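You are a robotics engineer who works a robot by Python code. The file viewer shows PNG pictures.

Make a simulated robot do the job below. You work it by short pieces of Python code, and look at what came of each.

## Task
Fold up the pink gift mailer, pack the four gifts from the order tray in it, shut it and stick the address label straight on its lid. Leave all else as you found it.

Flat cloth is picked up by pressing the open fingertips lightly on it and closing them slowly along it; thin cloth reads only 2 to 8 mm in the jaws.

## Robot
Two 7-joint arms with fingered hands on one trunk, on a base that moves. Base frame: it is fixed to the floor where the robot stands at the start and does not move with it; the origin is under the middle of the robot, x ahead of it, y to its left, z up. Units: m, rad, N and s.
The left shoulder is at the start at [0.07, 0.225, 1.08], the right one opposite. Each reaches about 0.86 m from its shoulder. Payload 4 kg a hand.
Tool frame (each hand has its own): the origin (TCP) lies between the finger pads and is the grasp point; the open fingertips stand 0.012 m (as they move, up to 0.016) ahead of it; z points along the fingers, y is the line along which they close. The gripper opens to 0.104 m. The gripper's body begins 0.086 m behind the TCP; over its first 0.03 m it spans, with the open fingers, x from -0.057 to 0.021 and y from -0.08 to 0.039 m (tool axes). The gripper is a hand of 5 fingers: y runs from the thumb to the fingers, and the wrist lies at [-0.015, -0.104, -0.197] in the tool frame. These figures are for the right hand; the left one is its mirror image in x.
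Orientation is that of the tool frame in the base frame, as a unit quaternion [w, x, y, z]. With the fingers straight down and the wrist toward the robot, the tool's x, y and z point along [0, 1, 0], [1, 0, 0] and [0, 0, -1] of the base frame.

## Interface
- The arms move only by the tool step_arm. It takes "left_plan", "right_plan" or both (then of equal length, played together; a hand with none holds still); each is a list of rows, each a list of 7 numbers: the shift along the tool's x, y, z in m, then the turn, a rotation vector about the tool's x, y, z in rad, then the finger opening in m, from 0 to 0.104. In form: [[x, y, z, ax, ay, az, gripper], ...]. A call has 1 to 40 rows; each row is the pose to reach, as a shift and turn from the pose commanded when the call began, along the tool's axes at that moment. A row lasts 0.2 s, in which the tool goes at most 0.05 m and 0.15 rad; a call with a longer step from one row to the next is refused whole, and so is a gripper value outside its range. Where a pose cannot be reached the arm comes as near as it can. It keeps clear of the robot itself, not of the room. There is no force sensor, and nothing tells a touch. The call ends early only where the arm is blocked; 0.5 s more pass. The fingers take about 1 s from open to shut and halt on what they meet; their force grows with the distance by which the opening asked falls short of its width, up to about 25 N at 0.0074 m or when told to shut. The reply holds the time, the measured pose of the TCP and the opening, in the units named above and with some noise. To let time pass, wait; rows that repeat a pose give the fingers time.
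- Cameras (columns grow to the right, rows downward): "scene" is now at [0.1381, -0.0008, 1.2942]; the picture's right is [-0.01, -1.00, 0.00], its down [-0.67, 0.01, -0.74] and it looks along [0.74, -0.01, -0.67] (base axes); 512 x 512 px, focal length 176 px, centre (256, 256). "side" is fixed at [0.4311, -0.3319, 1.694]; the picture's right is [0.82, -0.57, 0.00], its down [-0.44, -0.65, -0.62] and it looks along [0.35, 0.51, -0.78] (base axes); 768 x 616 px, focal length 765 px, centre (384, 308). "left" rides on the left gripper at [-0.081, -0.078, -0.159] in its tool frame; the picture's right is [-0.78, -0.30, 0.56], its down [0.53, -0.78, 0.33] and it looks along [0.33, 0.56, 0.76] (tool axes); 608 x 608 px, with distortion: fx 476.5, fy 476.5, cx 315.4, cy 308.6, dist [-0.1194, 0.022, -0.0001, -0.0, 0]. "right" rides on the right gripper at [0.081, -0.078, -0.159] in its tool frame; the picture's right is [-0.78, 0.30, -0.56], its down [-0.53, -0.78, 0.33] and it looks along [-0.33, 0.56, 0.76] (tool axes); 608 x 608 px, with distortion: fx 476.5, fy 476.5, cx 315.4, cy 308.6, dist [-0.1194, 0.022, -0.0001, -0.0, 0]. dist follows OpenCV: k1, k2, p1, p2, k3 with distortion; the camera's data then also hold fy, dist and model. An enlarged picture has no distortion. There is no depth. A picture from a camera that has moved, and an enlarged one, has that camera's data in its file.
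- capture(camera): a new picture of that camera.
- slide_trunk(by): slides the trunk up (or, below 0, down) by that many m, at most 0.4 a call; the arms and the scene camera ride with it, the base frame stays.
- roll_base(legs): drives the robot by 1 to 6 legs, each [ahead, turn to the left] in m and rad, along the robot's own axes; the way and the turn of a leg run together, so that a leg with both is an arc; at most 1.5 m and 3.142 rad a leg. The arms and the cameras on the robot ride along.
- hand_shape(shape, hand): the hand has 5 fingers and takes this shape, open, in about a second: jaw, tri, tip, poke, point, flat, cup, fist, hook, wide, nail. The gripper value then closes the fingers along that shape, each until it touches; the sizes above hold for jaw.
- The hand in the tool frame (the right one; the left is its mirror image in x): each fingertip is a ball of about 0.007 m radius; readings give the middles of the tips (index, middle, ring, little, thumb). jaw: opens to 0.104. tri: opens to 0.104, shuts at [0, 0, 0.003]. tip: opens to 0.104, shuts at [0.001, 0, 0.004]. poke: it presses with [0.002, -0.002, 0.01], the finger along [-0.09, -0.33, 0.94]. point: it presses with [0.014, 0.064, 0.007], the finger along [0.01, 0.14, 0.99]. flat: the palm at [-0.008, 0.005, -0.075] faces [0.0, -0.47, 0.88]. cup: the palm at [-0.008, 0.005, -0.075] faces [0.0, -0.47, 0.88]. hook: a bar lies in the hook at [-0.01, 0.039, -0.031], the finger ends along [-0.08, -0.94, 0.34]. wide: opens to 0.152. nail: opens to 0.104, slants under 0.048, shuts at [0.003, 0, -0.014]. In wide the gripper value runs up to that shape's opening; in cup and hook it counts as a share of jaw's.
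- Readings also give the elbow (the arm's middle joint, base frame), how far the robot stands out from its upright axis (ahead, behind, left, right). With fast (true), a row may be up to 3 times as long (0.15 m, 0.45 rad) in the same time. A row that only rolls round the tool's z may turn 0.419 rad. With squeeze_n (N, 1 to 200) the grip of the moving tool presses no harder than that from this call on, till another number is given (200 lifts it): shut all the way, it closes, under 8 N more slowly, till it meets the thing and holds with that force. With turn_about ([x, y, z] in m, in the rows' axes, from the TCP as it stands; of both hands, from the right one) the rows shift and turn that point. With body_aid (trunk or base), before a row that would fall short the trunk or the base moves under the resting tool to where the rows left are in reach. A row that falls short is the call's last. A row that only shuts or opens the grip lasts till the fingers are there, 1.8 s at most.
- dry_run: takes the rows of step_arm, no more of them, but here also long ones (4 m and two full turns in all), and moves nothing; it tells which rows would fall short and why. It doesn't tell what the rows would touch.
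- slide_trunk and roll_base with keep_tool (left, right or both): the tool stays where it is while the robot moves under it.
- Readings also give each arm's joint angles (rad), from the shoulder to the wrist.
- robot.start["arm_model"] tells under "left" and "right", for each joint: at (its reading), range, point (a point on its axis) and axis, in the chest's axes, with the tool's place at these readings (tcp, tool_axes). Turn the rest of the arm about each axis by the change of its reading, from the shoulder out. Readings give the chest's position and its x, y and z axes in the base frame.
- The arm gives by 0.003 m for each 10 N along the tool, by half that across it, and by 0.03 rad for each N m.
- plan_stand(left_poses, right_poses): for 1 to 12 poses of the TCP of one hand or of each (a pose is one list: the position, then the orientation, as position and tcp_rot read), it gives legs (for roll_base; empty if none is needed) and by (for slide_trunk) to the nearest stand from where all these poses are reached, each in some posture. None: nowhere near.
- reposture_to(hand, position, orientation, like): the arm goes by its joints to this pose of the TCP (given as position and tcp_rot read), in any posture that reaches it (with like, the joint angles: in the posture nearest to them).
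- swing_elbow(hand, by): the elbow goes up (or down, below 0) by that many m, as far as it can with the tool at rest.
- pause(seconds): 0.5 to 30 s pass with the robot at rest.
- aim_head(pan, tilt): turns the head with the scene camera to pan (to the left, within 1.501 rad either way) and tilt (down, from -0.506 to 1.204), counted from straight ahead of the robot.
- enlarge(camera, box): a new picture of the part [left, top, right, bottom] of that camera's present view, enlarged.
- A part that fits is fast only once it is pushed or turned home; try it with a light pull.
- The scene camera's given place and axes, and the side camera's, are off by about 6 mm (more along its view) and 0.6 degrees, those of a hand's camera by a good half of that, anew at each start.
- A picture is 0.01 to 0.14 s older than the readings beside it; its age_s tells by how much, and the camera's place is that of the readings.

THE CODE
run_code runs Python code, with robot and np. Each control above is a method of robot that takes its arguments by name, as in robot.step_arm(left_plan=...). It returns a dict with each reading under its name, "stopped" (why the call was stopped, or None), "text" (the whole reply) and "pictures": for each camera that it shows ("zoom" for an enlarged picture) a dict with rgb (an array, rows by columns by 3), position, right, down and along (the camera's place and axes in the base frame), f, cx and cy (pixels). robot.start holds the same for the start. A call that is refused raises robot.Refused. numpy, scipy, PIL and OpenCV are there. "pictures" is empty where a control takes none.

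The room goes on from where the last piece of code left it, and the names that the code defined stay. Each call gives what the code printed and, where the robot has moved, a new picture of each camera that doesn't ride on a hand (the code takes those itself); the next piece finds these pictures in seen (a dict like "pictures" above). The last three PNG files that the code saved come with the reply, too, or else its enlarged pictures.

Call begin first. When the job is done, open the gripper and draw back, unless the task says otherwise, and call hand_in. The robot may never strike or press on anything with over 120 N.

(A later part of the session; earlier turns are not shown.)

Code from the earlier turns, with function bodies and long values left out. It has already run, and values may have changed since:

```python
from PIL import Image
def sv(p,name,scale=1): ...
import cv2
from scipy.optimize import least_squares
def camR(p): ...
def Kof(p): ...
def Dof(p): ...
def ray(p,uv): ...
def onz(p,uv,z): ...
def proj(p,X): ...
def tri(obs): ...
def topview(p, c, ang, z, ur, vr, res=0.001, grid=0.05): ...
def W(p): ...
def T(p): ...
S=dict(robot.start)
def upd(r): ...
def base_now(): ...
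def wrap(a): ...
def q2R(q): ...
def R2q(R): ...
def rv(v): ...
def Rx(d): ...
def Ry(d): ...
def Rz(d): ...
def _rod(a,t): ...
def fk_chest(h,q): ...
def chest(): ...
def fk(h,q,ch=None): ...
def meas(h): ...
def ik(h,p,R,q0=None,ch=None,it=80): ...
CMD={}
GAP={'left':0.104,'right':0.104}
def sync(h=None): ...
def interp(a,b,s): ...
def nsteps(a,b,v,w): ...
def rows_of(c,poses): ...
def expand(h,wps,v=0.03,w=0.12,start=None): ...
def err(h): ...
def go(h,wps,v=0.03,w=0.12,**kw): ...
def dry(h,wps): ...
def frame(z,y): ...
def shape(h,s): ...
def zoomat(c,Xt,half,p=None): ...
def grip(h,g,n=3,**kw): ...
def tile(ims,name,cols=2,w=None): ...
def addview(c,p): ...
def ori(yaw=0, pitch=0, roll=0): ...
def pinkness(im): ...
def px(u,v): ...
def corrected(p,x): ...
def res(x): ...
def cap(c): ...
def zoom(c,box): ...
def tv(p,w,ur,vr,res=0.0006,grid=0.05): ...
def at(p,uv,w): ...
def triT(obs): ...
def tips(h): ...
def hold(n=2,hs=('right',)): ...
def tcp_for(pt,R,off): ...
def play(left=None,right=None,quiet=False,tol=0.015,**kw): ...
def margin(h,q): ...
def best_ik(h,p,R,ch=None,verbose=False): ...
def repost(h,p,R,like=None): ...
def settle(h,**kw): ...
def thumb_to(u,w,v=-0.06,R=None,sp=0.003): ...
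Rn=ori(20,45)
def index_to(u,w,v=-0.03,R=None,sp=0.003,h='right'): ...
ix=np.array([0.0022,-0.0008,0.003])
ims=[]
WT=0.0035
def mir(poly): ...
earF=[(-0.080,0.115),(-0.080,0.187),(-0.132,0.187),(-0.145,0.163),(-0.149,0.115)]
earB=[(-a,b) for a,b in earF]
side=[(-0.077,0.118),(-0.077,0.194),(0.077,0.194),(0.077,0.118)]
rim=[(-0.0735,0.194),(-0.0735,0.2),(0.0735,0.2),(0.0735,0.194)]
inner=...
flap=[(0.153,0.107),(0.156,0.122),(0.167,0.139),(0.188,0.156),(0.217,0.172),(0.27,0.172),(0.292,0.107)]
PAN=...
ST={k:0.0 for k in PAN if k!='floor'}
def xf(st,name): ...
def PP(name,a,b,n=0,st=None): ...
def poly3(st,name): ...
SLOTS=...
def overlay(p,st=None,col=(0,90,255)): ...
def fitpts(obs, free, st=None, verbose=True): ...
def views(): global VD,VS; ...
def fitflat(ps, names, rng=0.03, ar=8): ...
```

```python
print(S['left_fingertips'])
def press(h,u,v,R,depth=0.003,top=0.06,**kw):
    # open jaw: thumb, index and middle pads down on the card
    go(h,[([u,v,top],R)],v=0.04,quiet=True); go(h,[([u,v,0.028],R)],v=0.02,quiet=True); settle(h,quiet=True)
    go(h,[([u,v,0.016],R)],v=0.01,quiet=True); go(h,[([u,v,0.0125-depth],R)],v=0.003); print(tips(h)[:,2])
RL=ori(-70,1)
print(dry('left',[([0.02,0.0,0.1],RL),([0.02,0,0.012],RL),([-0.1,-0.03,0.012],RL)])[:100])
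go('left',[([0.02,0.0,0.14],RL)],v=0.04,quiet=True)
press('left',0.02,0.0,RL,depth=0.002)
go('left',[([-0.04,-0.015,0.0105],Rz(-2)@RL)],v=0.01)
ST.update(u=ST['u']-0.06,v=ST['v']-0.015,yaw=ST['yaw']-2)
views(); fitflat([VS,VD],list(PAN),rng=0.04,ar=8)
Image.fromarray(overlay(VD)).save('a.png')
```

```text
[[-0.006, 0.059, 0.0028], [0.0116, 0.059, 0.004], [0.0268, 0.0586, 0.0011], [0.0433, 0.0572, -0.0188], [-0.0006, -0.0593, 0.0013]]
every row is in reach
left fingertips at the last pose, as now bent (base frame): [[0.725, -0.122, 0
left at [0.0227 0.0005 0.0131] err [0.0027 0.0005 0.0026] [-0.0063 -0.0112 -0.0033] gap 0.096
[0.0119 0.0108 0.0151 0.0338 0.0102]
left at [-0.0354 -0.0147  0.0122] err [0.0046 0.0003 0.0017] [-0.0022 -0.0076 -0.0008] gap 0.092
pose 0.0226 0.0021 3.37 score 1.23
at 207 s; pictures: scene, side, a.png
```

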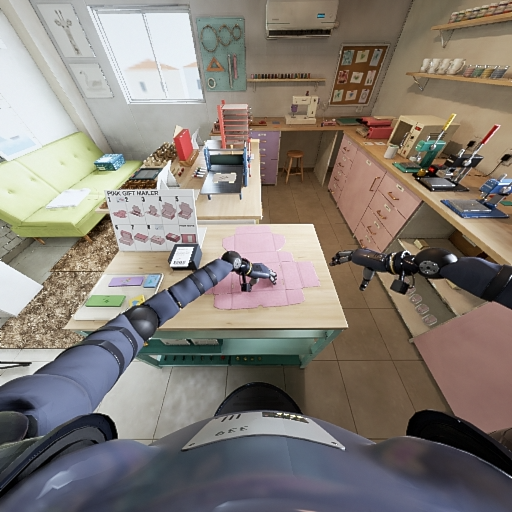

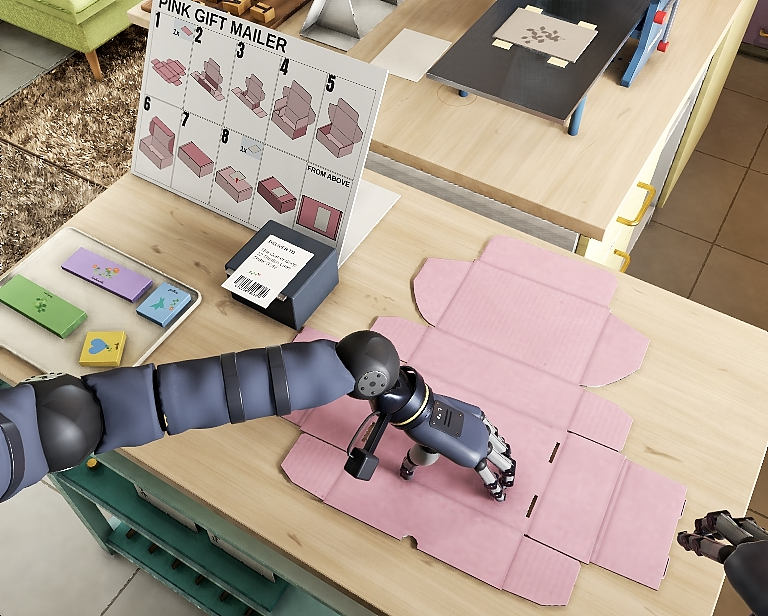

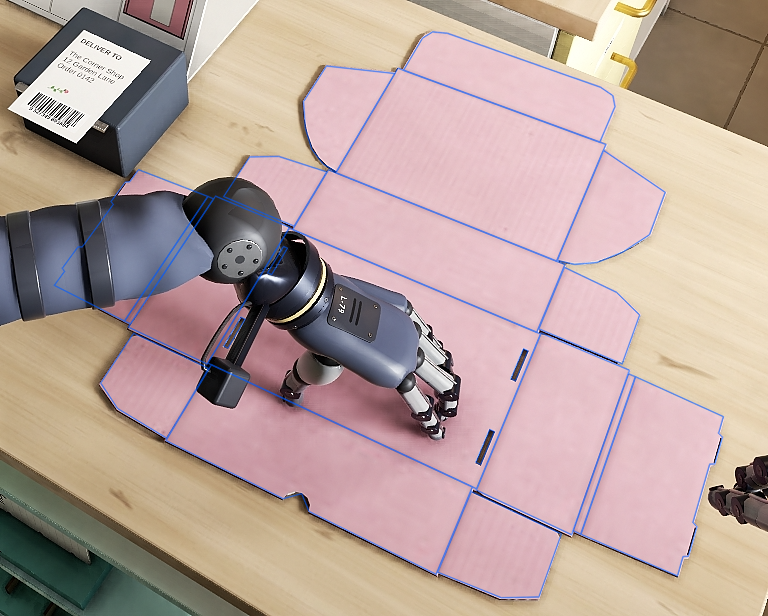

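```python
go('left',[(CMD['left'][0]+[0,0,0.08],None)],quiet=True)
shape('left','poke');shape('right','poke');GAP['left']=GAP['right']=0.0
hold(3,('left','right'));print(S['left_fingertips'][0],S['right_fingertips'][0])
IX={'left':np.array([-0.002,0.001,0.003]),'right':np.array([0.002,0.001,0.003])}
def both(l,r,v=0.03,w=0.12,**kw):
    a,b=expand('left',l,v,w),expand('right',r,v,w)
    if len(l)==len(r):
        a=[];b=[];cl,cr=CMD['left'],CMD['right'];gl,gr=GAP['left'],GAP['right']
        for wl,wr in zip(l,r):
            def full(wp,c,g): return (np.array(wp[0],float) if wp[0] is not None else c[0], wp[1] if len(wp)>1 and wp[1] is not None else c[1], wp[2] if len(wp)>2 and wp[2] is not None else g)
            tl,tr=full(wl,cl,gl),full(wr,cr,gr); n=max(nsteps(cl,tl,v,w),nsteps(cr,tr,v,w))
            for i in range(1,n+1):
                a.append((*interp(cl,tl,i/n),gl+(tl[2]-gl)*i/n)); b.append((*interp(cr,tr,i/n),gr+(tr[2]-gr)*i/n))
            cl,cr,gl,gr=tl[:2],tr[:2],tl[2],tr[2]
    return play(left=a,right=b,**kw)
def ip(h,pt,R): return (tcp_for(pt,R,IX[h]),R)
RLp=ori(0,22,15);RRp=ori(0,22,-15)
pl_=PP('iL',0.073+0.016,0.217);pr_=PP('iR',0.073+0.016,-0.217);print(pl_,pr_)
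print(dry('left',[ip('left',[pl_[0],pl_[1],0.12],RLp),ip('left',[pl_[0],pl_[1],0.006],RLp),ip('left',[-0.03,0.2,0.006],RLp)])[:100])
print(dry('right',[ip('right',[pr_[0],pr_[1],0.12],RRp),ip('right',[pr_[0],pr_[1],0.006],RRp),ip('right',[-0.03,-0.24,0.006],RRp)])[:100])
both([ip('left',[0.02,0.2,0.12],RLp),ip('left',[pl_[0],pl_[1],0.05],RLp)],[ip('right',[0.02,-0.22,0.12],RRp),ip('right',[pr_[0],pr_[1],0.05],RRp)])
settle('left');settle('right');print(tips('left')[0],tips('right')[0])
sv(zoomat('side',[0.09,0.25,0.05],150),'a.png')
```

```text
[-0.0018, 0.0001, 0.0027] [0.0018, 0.001, 0.0026]
[0.0986 0.224  0.0035] [ 0.1241 -0.2093  0.0035]
every row is in reach
left fingertips at the last pose, as now bent (base frame): [[0.659, 0.165, 0.
every row is in reach
right fingertips at the last pose, as now bent (base frame): [[0.84, -0.235, 0
left at [0.0993 0.2263 0.0524] err [ 0.0028  0.0012 -0.0004] [-0.0025  0.0043 -0.0053] gap 0.0
right at [ 0.1232 -0.2105  0.0508] err [ 0.0012 -0.0001 -0.002 ] [0.0025 0.0039 0.0018] gap 0.0
left at [0.0971 0.2242 0.0517] err [ 0.0007 -0.0009 -0.0011] [ 0.007  -0.0065 -0.0042] gap 0.0
right at [ 0.1221 -0.2098  0.0522] err [ 0.0001  0.0006 -0.0006] [ 0.0011 -0.0007 -0.0036] gap 0.0
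[0.0987 0.2231 0.0489] [ 0.1241 -0.2088  0.0498]
at 221 s; pictures: scene, side, a.png
```

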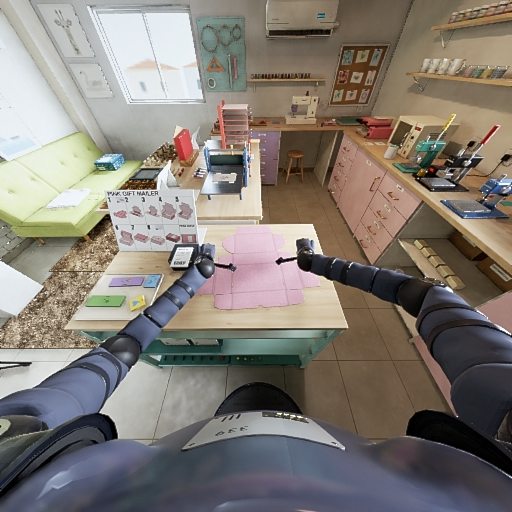

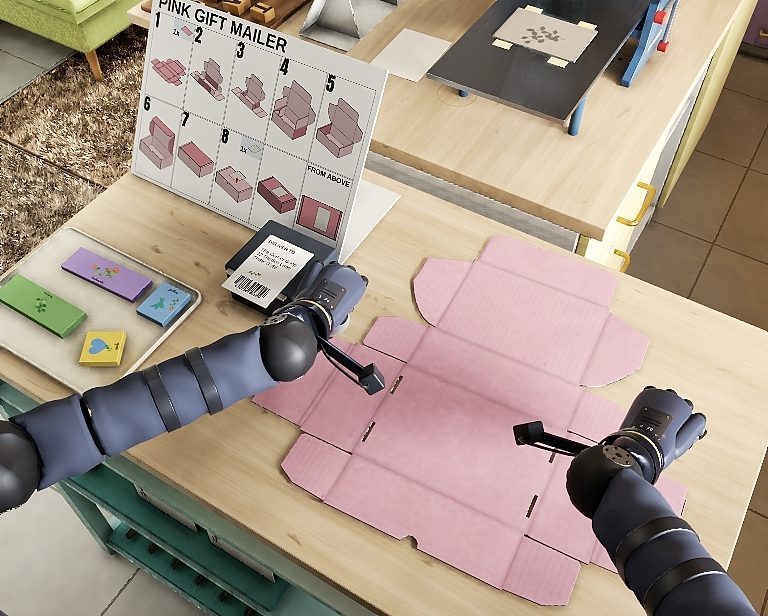

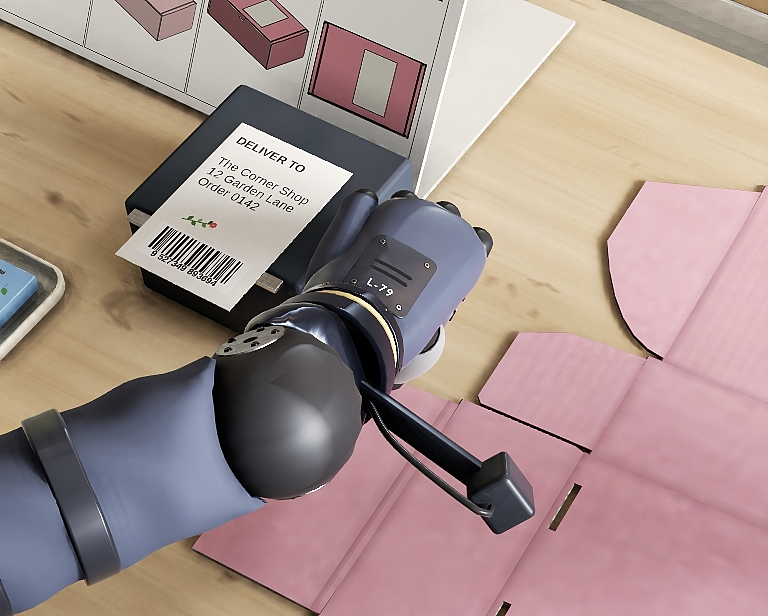

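```python
both([ip('left',[pl_[0],pl_[1],0.012],RLp)],[ip('right',[pr_[0],pr_[1],0.012],RRp)],v=0.012,quiet=True)
both([ip('left',[pl_[0],pl_[1],0.0068],RLp)],[ip('right',[pr_[0],pr_[1],0.0068],RRp)],v=0.003);print(tips('left')[0],tips('right')[0])
both([ip('left',[0.04,0.217,0.0068],RLp)],[ip('right',[0.045,-0.217,0.0068],RRp)],v=0.008);print(tips('left')[0],tips('right')[0])
ST.update(u=-0.035,v=0,yaw=0.6)
views(); fitflat([VS,VD],list(PAN),rng=0.04,ar=6)
Image.fromarray(overlay(VD)).save('a.png')
```

```text
left at [0.0962 0.2234 0.0092] err [-0.0002 -0.0017 -0.0004] [ 0.0043 -0.006  -0.0047] gap 0.0
right at [ 0.1223 -0.2083  0.0092] err [ 0.0004  0.0021 -0.0004] [ 0.0031 -0.0041 -0.0027] gap 0.0
[0.0975 0.2224 0.0064] [ 0.1244 -0.2072  0.0068]
left at [0.0388 0.2159 0.0099] err [ 0.0011 -0.0022  0.0003] [ 0.0069 -0.0069 -0.0026] gap 0.0
right at [ 0.0409 -0.2185  0.0089] err [-0.0019 -0.0004 -0.0007] [ 0.0031 -0.0041 -0.0027] gap 0.0
[0.0416 0.2153 0.0069] [ 0.0432 -0.2169  0.0056]
pose -0.0363 0.001 0.45 score 1.11
at 226 s; pictures: scene, side, a.png
```

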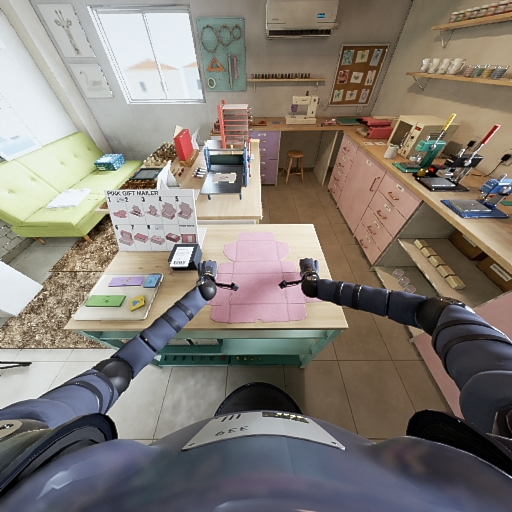

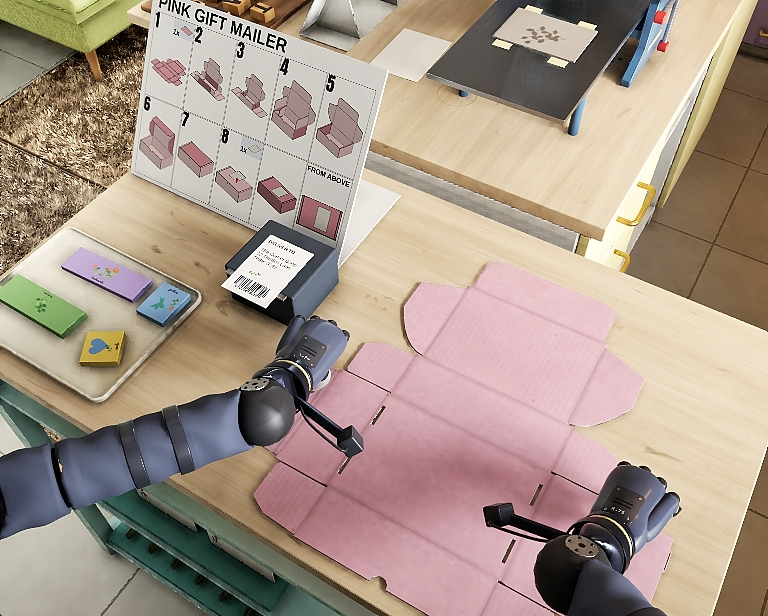

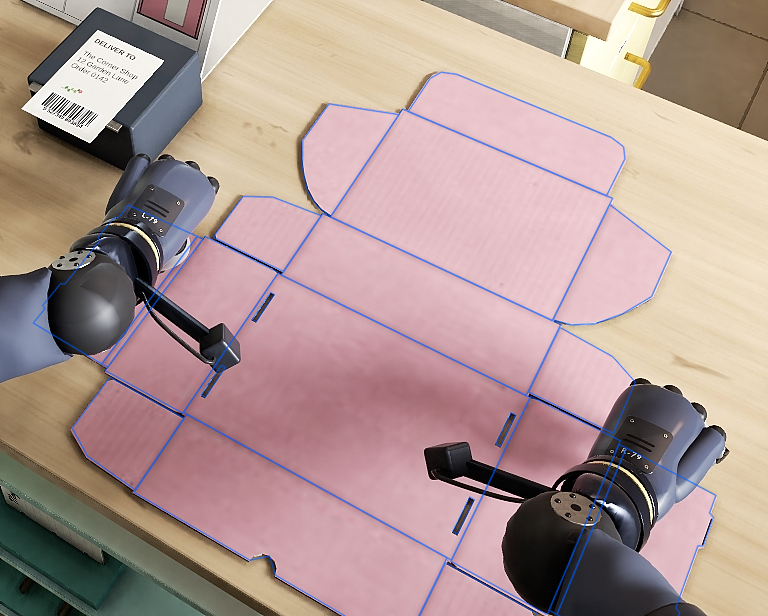

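```python
both([ip('left',[-0.034,0.217,0.0068],RLp)],[ip('right',[-0.035,-0.217,0.0068],RRp)],v=0.01)
both([ip('left',[-0.026,0.217,0.012],RLp),ip('left',[0.02,0.2,0.16],RLp)],[ip('right',[-0.027,-0.217,0.012],RRp),ip('right',[0.02,-0.25,0.16],RRp)],v=0.03,quiet=True)
upd(robot.roll_base(legs=[[-0.1,0]])); sync(); print(base_now(),CMD['left'][0],CMD['right'][0])
ST.update(u=-0.112,v=0,yaw=0)
views(); fitflat([VS,VD],['floor','B','lid','tuck','fL','fR','eBL','eBR','SL','SR','iL','iR'],rng=0.015,ar=4)
Image.fromarray(overlay(VS)).resize((900,900),Image.LANCZOS).save('a.png')
```

```text
left at [-0.0356  0.217   0.011 ] err [ 0.0006 -0.0011  0.0014] [ 0.0097 -0.007  -0.0038] gap 0.0
right at [-0.0369 -0.216   0.0101] err [0.0003 0.0021 0.0005] [ 0.0011 -0.0007 -0.0036] gap 0.0
(np.float64(-0.6782673384082282), np.float64(0.005794622387879788), np.float64(-0.0016056667386107337)) [-0.0834  0.203   0.1647] [-0.0865 -0.2464  0.1642]
pose -0.1132 0.0011 0.42 score 1.19
at 232 s; pictures: scene, side, a.png
```

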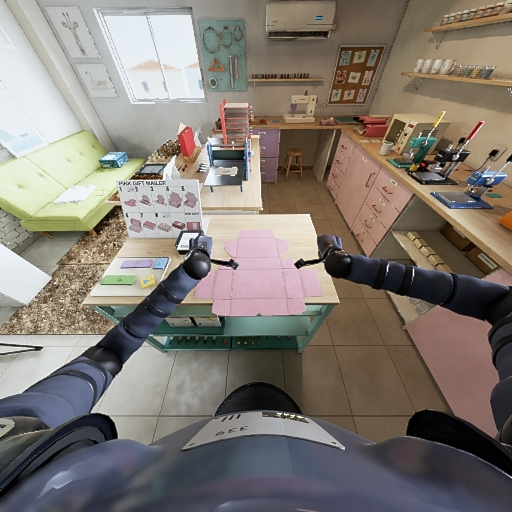

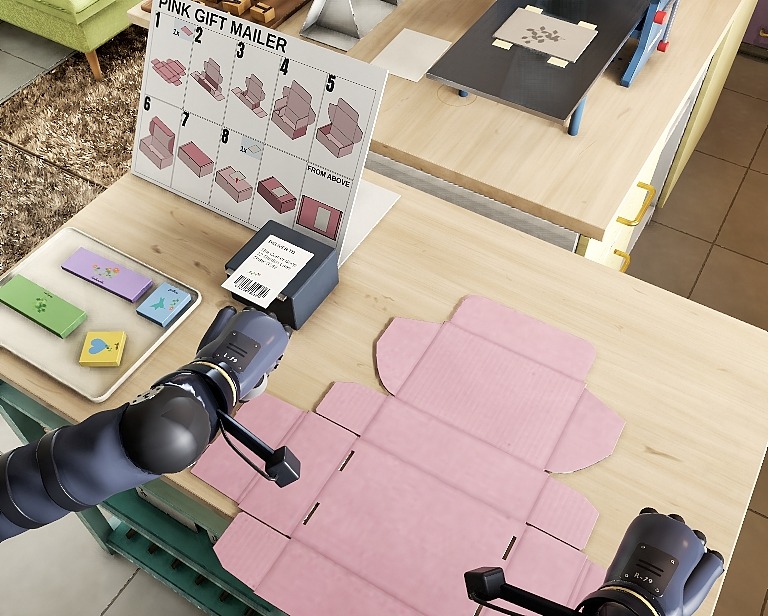

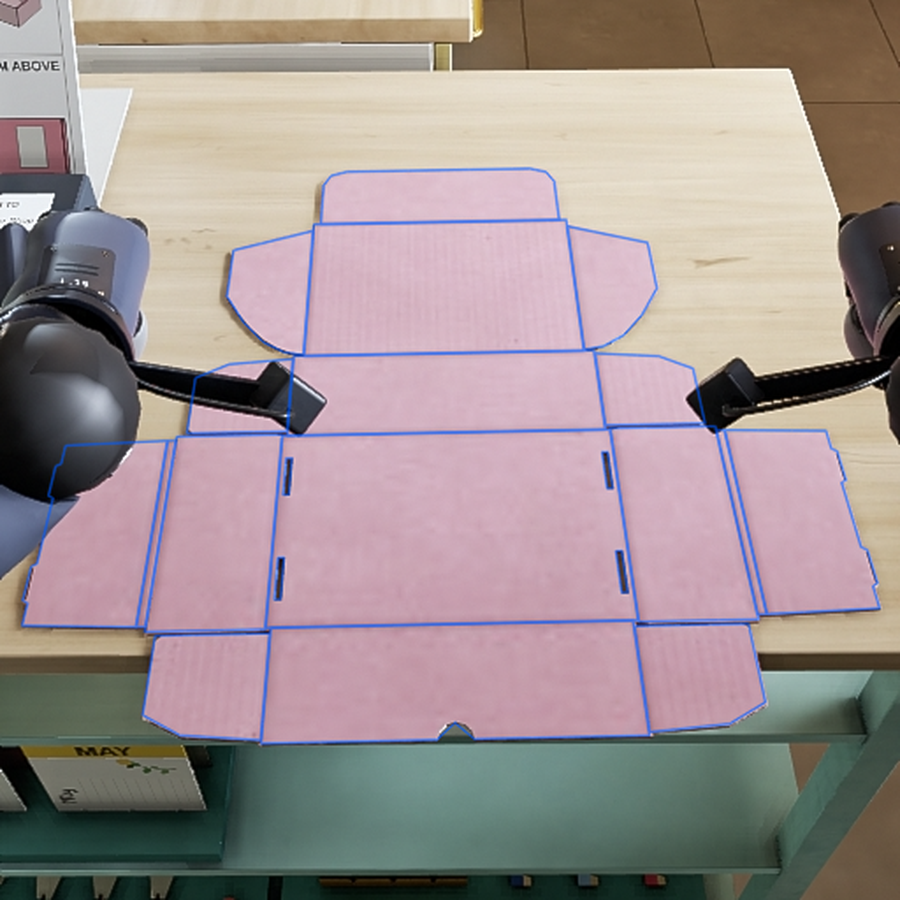

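```python
MCP=np.array([[0.008,0.024,-0.08],[-0.011,0.027,-0.082],[-0.029,0.021,-0.085],[-0.046,0.011,-0.092]])
def handspheres(h,ft=None):
    ft=np.array(S[h+'_fingertips'] if ft is None else ft,float).copy()
    if h=='left': ft[:,0]*=-1
    out=[]
    def seg(a,b,r0,r1,n):
        for s in np.linspace(0,1,n): out.append(np.r_[np.array(a)*(1-s)+np.array(b)*s,r0*(1-s)+r1*s])
    for i in range(4):
        m=MCP[i];t=ft[i];Lf=[0.088,0.094,0.088,0.078][i]; d=t-m;n=np.linalg.norm(d)
        nb=np.array([0,d[2],-d[1]])/np.hypot(d[1],d[2]); bul=0.45*np.sqrt(max(Lf**2-n**2,0))
        p1=m+d*(0.5 if n>0.06 else 0.3)+nb*bul; p2=m+d*(0.78 if n>0.06 else 0.9)+nb*bul*(0.7 if n>0.06 else 0.65)
        seg(m,p1,0.011,0.009,5);seg(p1,p2,0.009,0.0085,3);seg(p2,t,0.0085,0.007,3)
        seg(m,[m[0]*0.6-0.006,-0.045,-0.145],0.012,0.022,5)
    tb=np.array([0.008,-0.018,-0.108]);t=ft[4];d=t-tb;n=np.linalg.norm(d);nb=-np.array([0,d[2],-d[1]])/np.hypot(d[1],d[2]);bul=0.42*np.sqrt(max(0.119**2-n**2,0))
    p1=tb+d*0.45+nb*bul;p2=tb+d*0.82+nb*bul*0.8
    seg(tb,p1,0.018,0.013,5);seg(p1,p2,0.011,0.009,4);seg(p2,t,0.009,0.007,3)
    seg([-0.015,-0.05,-0.155],[-0.015,-0.104,-0.197],0.033,0.042,3)
    seg([0.02,-0.082,-0.18],[0.081,-0.086,-0.17],0.008,0.008,5); out.append([0.085,-0.085,-0.168,0.022])
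    out=np.array(out)
    if h=='left': out[:,0]*=-1
    return out
def spheres(h,pose=None,ft=None,arm=True):
    p,R=pose[:2] if pose else meas(h); s=handspheres(h,ft); X=np.c_[p+s[:,:3]@R.T,s[:,3]]
    if arm:
        q,e=ik(h,p,R); pts=fk(h,q)[2]; X=np.vstack([X,np.c_[np.linspace(pts[5],pts[3],8),np.linspace(0.04,0.05,8)]])
    return X
def clear(a,b): return float((np.linalg.norm(a[:,None,:3]-b[None,:,:3],axis=2)-a[:,None,3]-b[None,:,3]).min())
def drawsph(im,p,X,col=(0,255,0)):
    im=im.copy(); uv=proj(p,W(X[:,:3])); z=(W(X[:,:3])-p['position'])@np.array(p['along'])
    for (x,y),r,zz in zip(uv,X[:,3],z):
        if zz>0.03 and abs(x)<3000 and abs(y)<3000: cv2.circle(im,(int(x),int(y)),int(r*p['f']/zz),col,1,cv2.LINE_AA)
    return im
shape('left','jaw');GAP['left']=0.104
shape('right','nail');grip('right',0.045)
RL=ori(-85,0.5)
print(dry('left',[([-0.1,0.05,0.12],RL),([-0.1,0.05,0.01],RL)])[:200])
go('left',[([-0.1,0.05,0.14],RL)],v=0.04,quiet=True)
press('left',-0.10,0.05,RL,depth=0.003)
Rn=ori(8,28); th=np.array([0.001,-0.030,-0.015])
print(S['right_fingertips'])
print(dry('right',[(tcp_for([-0.285,-0.06,0.1],Rn,th),Rn),(tcp_for([-0.285,-0.06,-0.012],Rn,th),Rn),(tcp_for([-0.165,-0.06,0.066],Rn,th),Rn)])[:300])
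print(clear(spheres('left'),spheres('right',(tcp_for([-0.165,-0.06,0.066],Rn,th),Rn))))
views()
im=drawsph(drawsph(VS['rgb'].astype(np.uint8),VS,spheres('left')),VS,spheres('right'));Image.fromarray(im).resize((900,900),Image.LANCZOS).save('a.png')
Image.fromarray(drawsph(drawsph(VD['rgb'].astype(np.uint8),VD,spheres('left')),VD,spheres('right'))).save('b.png')
```

```text
every row is in reach
left fingertips at the last pose, as now bent (base frame): [[0.677, -0.052, 0.827], [0.695, -0.048, 0.827], [0.709, -0.041, 0.831], [0.721, -0.03, 0.85], [0.627, 0.05, 0.828]]
left at [-0.0982  0.049   0.0125] err [ 0.0018 -0.001   0.003 ] [-0.0117  0.0002  0.0071] gap 0.0966
[0.0098 0.0107 0.014  0.0331 0.0096]
[[0.0007, 0.0301, -0.0134], [-0.0093, -0.0034, -0.0474], [-0.0251, -0.0074, -0.0546], [-0.0365, -0.0082, -0.0609], [0.0007, -0.0299, -0.0143]]
every row is in reach
right fingertips at the last pose, as now bent (base frame): [[0.689, -0.099, 0.912], [0.655, -0.132, 0.925], [0.659, -0.149, 0.931], [0.661, -0.16, 0.936], [0.643, -0.128, 0.885]]
0.05260755521228021
at 248 s; pictures: scene, side, a.png, b.png
```

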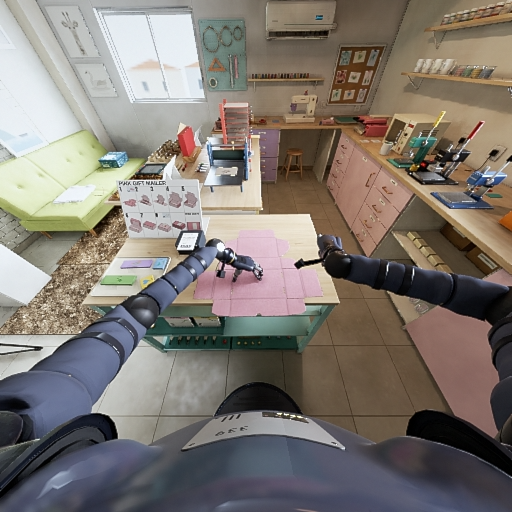

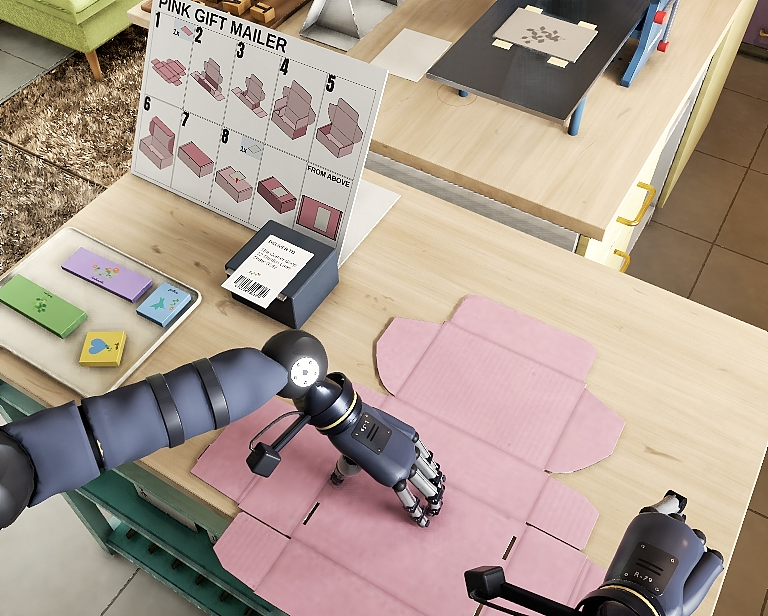

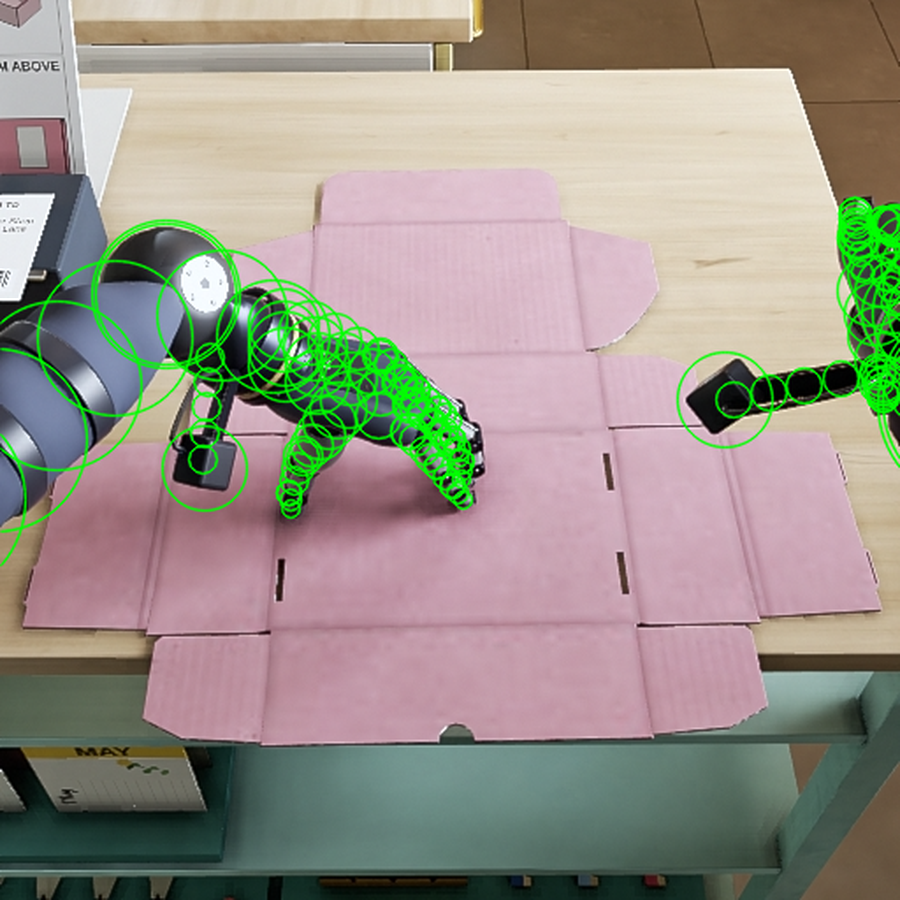

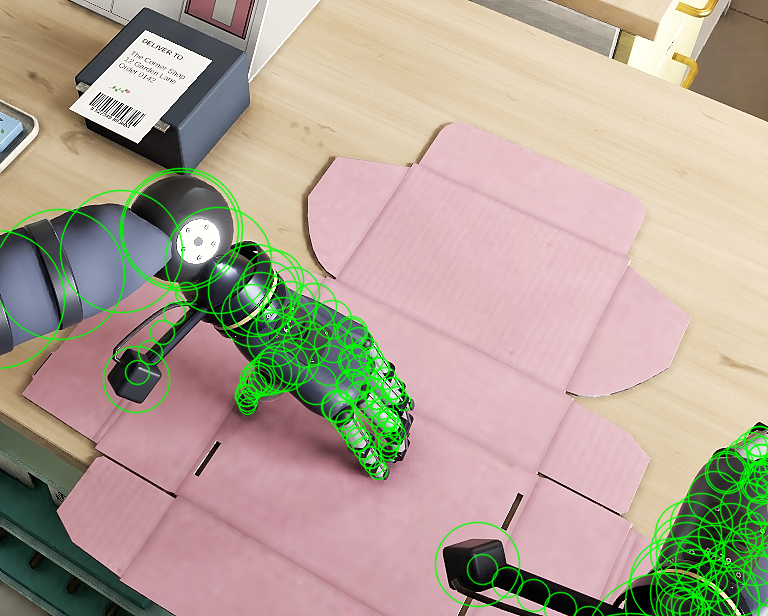

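```python
def tp(pt,R=None): 
    R=Rn if R is None else R
    return (tcp_for(pt,R,th),R)
def onpanel(name,a,b,n,**ang):
    s=dict(ST);s.update(ang); return PP(name,a,b,n,st=s)
go('right',[tp([-0.2,-0.15,0.16]),tp([-0.288,-0.06,0.06])],v=0.04,quiet=True); settle('right')
go('right',[tp([-0.288,-0.06,-0.013]),tp([-0.254,-0.06,-0.013])],v=0.015); print(tips('right')[[0,4]])
ims=[cap('right')]
go('right',[tp(onpanel('F',-0.076-0.064,-0.06,-0.010,F=a)) for a in range(0,51,5)],v=0.01); print(tips('right')[[0,4]])
ims+=[cap('right'),cap('left')]
ST['F']=50
views(); ims.append(overlay(VS)); tile(ims,'a.png',cols=2,w=700)
```

```text
right at [-0.2542 -0.0554  0.0595] err [ 0.0005  0.0009 -0.0013] [-0.0011  0.002   0.0014] gap 0.0445
right at [-0.2212 -0.0572 -0.012 ] err [-0.0006 -0.0009  0.0002] [-0.0011  0.002   0.0014] gap 0.0445
[[-0.2012 -0.0536  0.0139]
 [-0.2541 -0.0612 -0.0133]]
right at [-0.2046 -0.0578  0.0444] err [-0.0004 -0.0016 -0.0025] [-0.0003 -0.0022  0.0014] gap 0.0452
[[-0.1846 -0.0542  0.0704]
 [-0.2385 -0.0624  0.0429]]
at 262 s; pictures: scene, side, a.png
```

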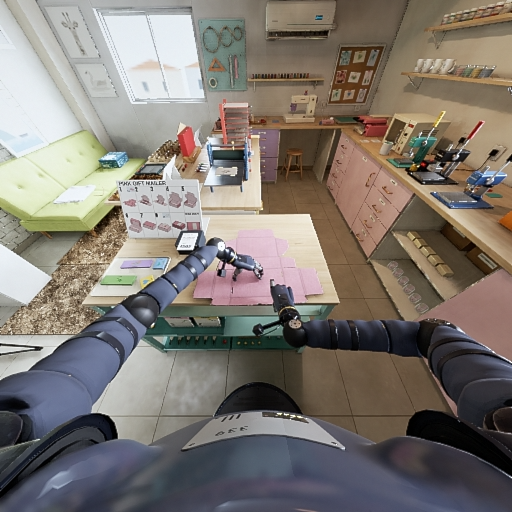

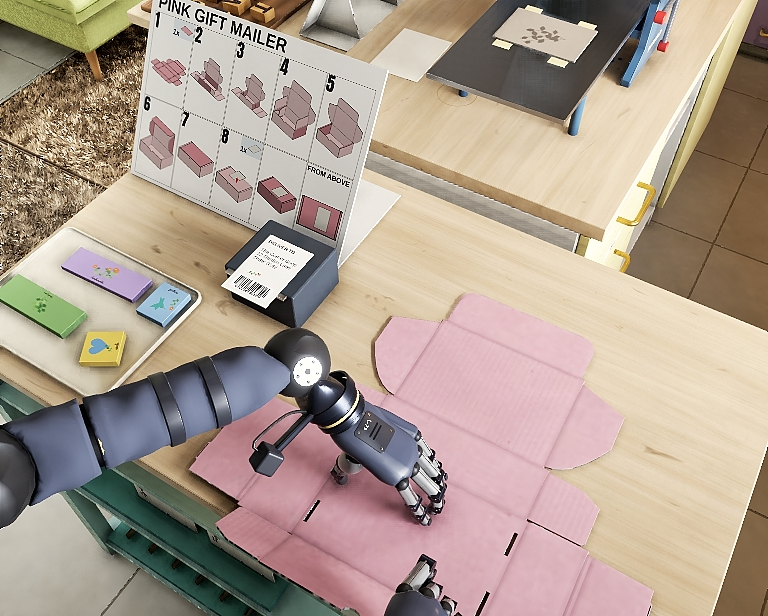

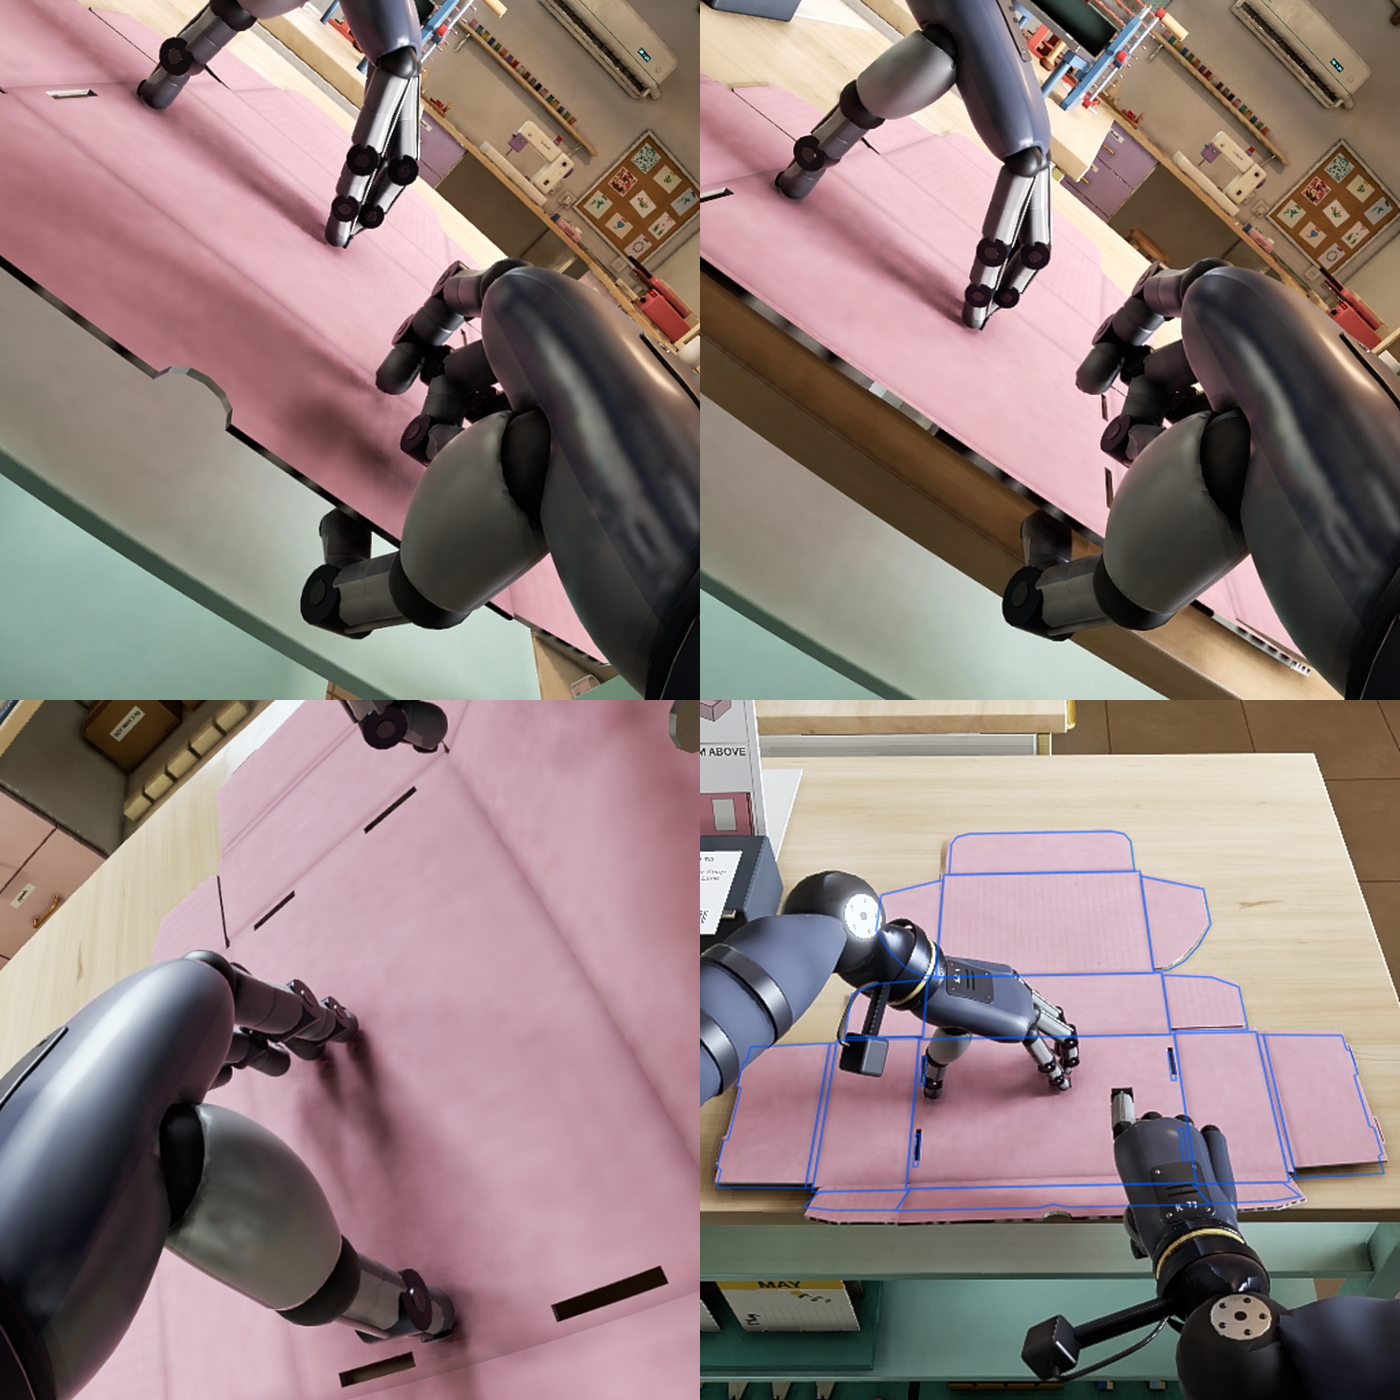

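```python
print(err('left'),tips('left'),S['left_fingertips'],S['left_finger_gap'])
print(err('right'),S['right_fingertips'])
sv(zoomat('scene',[-0.17,0.15,0.02],30),'a.png',1.5)
sv(zoomat('side',[-0.17,0.15,0.02],110),'b.png')
```

```text
(array([ 0.0023, -0.0035,  0.0081]), array([-0.0005, -0.0057,  0.0091])) [[-0.0977 -0.0112  0.0142]
 [-0.0806 -0.011   0.0145]
 [-0.0654 -0.0098  0.0186]
 [-0.0488 -0.005   0.0379]
 [-0.1038  0.1015  0.0148]] [[-0.0056, 0.0574, 0.0039], [0.0115, 0.0589, 0.0037], [0.0267, 0.0592, -0.0003], [0.0438, 0.0562, -0.0195], [-0.0008, -0.0553, 0.0023]] 0.0937
(array([-0.0004, -0.0016, -0.0025]), array([-0.0003, -0.0022,  0.0014])) [[0.0007, 0.0301, -0.0134], [-0.0093, -0.0034, -0.0474], [-0.0251, -0.0074, -0.0546], [-0.0365, -0.0082, -0.0609], [0.0002, -0.0309, -0.0148]]
at 266 s; pictures: a.png, b.png
```

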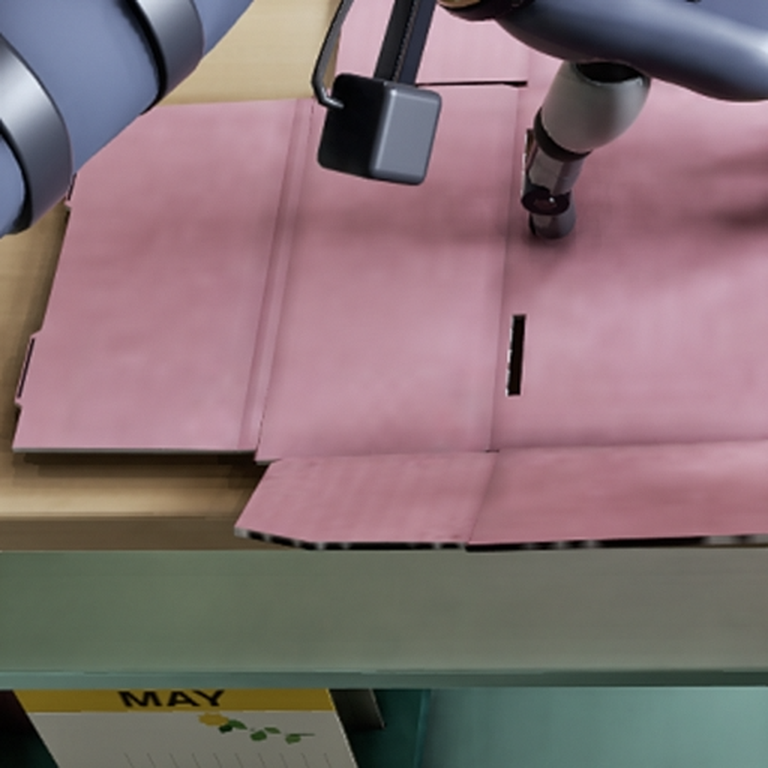

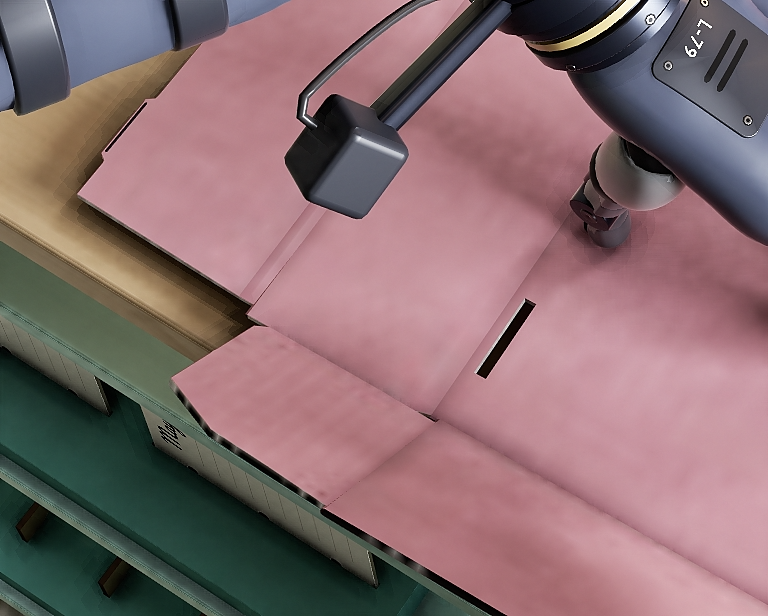

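```python
go('right',[tp(onpanel('F',-0.076-0.064,-0.06,-0.010,F=a)) for a in range(55,96,5)],v=0.01); print(tips('right')[[0,4]],err('left'))
ST['F']=95
views(); ims=[overlay(VS),overlay(VD)]
go('right',[tp(onpanel('F',-0.076-0.064,-0.06,-0.010,F=a)) for a in range(90,49,-5)],v=0.01); print(tips('right')[[0,4]],err('left'))
ST['F']=60
views(); ims+=[overlay(VS),overlay(VD)]; tile(ims,'a.png',cols=2,w=768); sv(cap('right'),'b.png')
```

```text
right at [-0.1601 -0.0563  0.0692] err [-0.0003 -0.0005  0.0002] [-0.0026  0.0009  0.001 ] gap 0.0452
[[-0.14   -0.0527  0.0951]
 [-0.1942 -0.0598  0.0679]] (array([ 0.0032, -0.0028,  0.0058]), array([-0.013 , -0.0076,  0.011 ]))
right at [-0.2034 -0.0566  0.0466] err [ 0.0008 -0.0005 -0.0003] [-0.0026  0.0009  0.001 ] gap 0.0444
[[-0.1834 -0.053   0.0725]
 [-0.2368 -0.0605  0.0454]] (array([ 0.002 , -0.0018,  0.004 ]), array([-0.0143, -0.0034,  0.0071]))
at 278 s; pictures: scene, side, a.png, b.png
```

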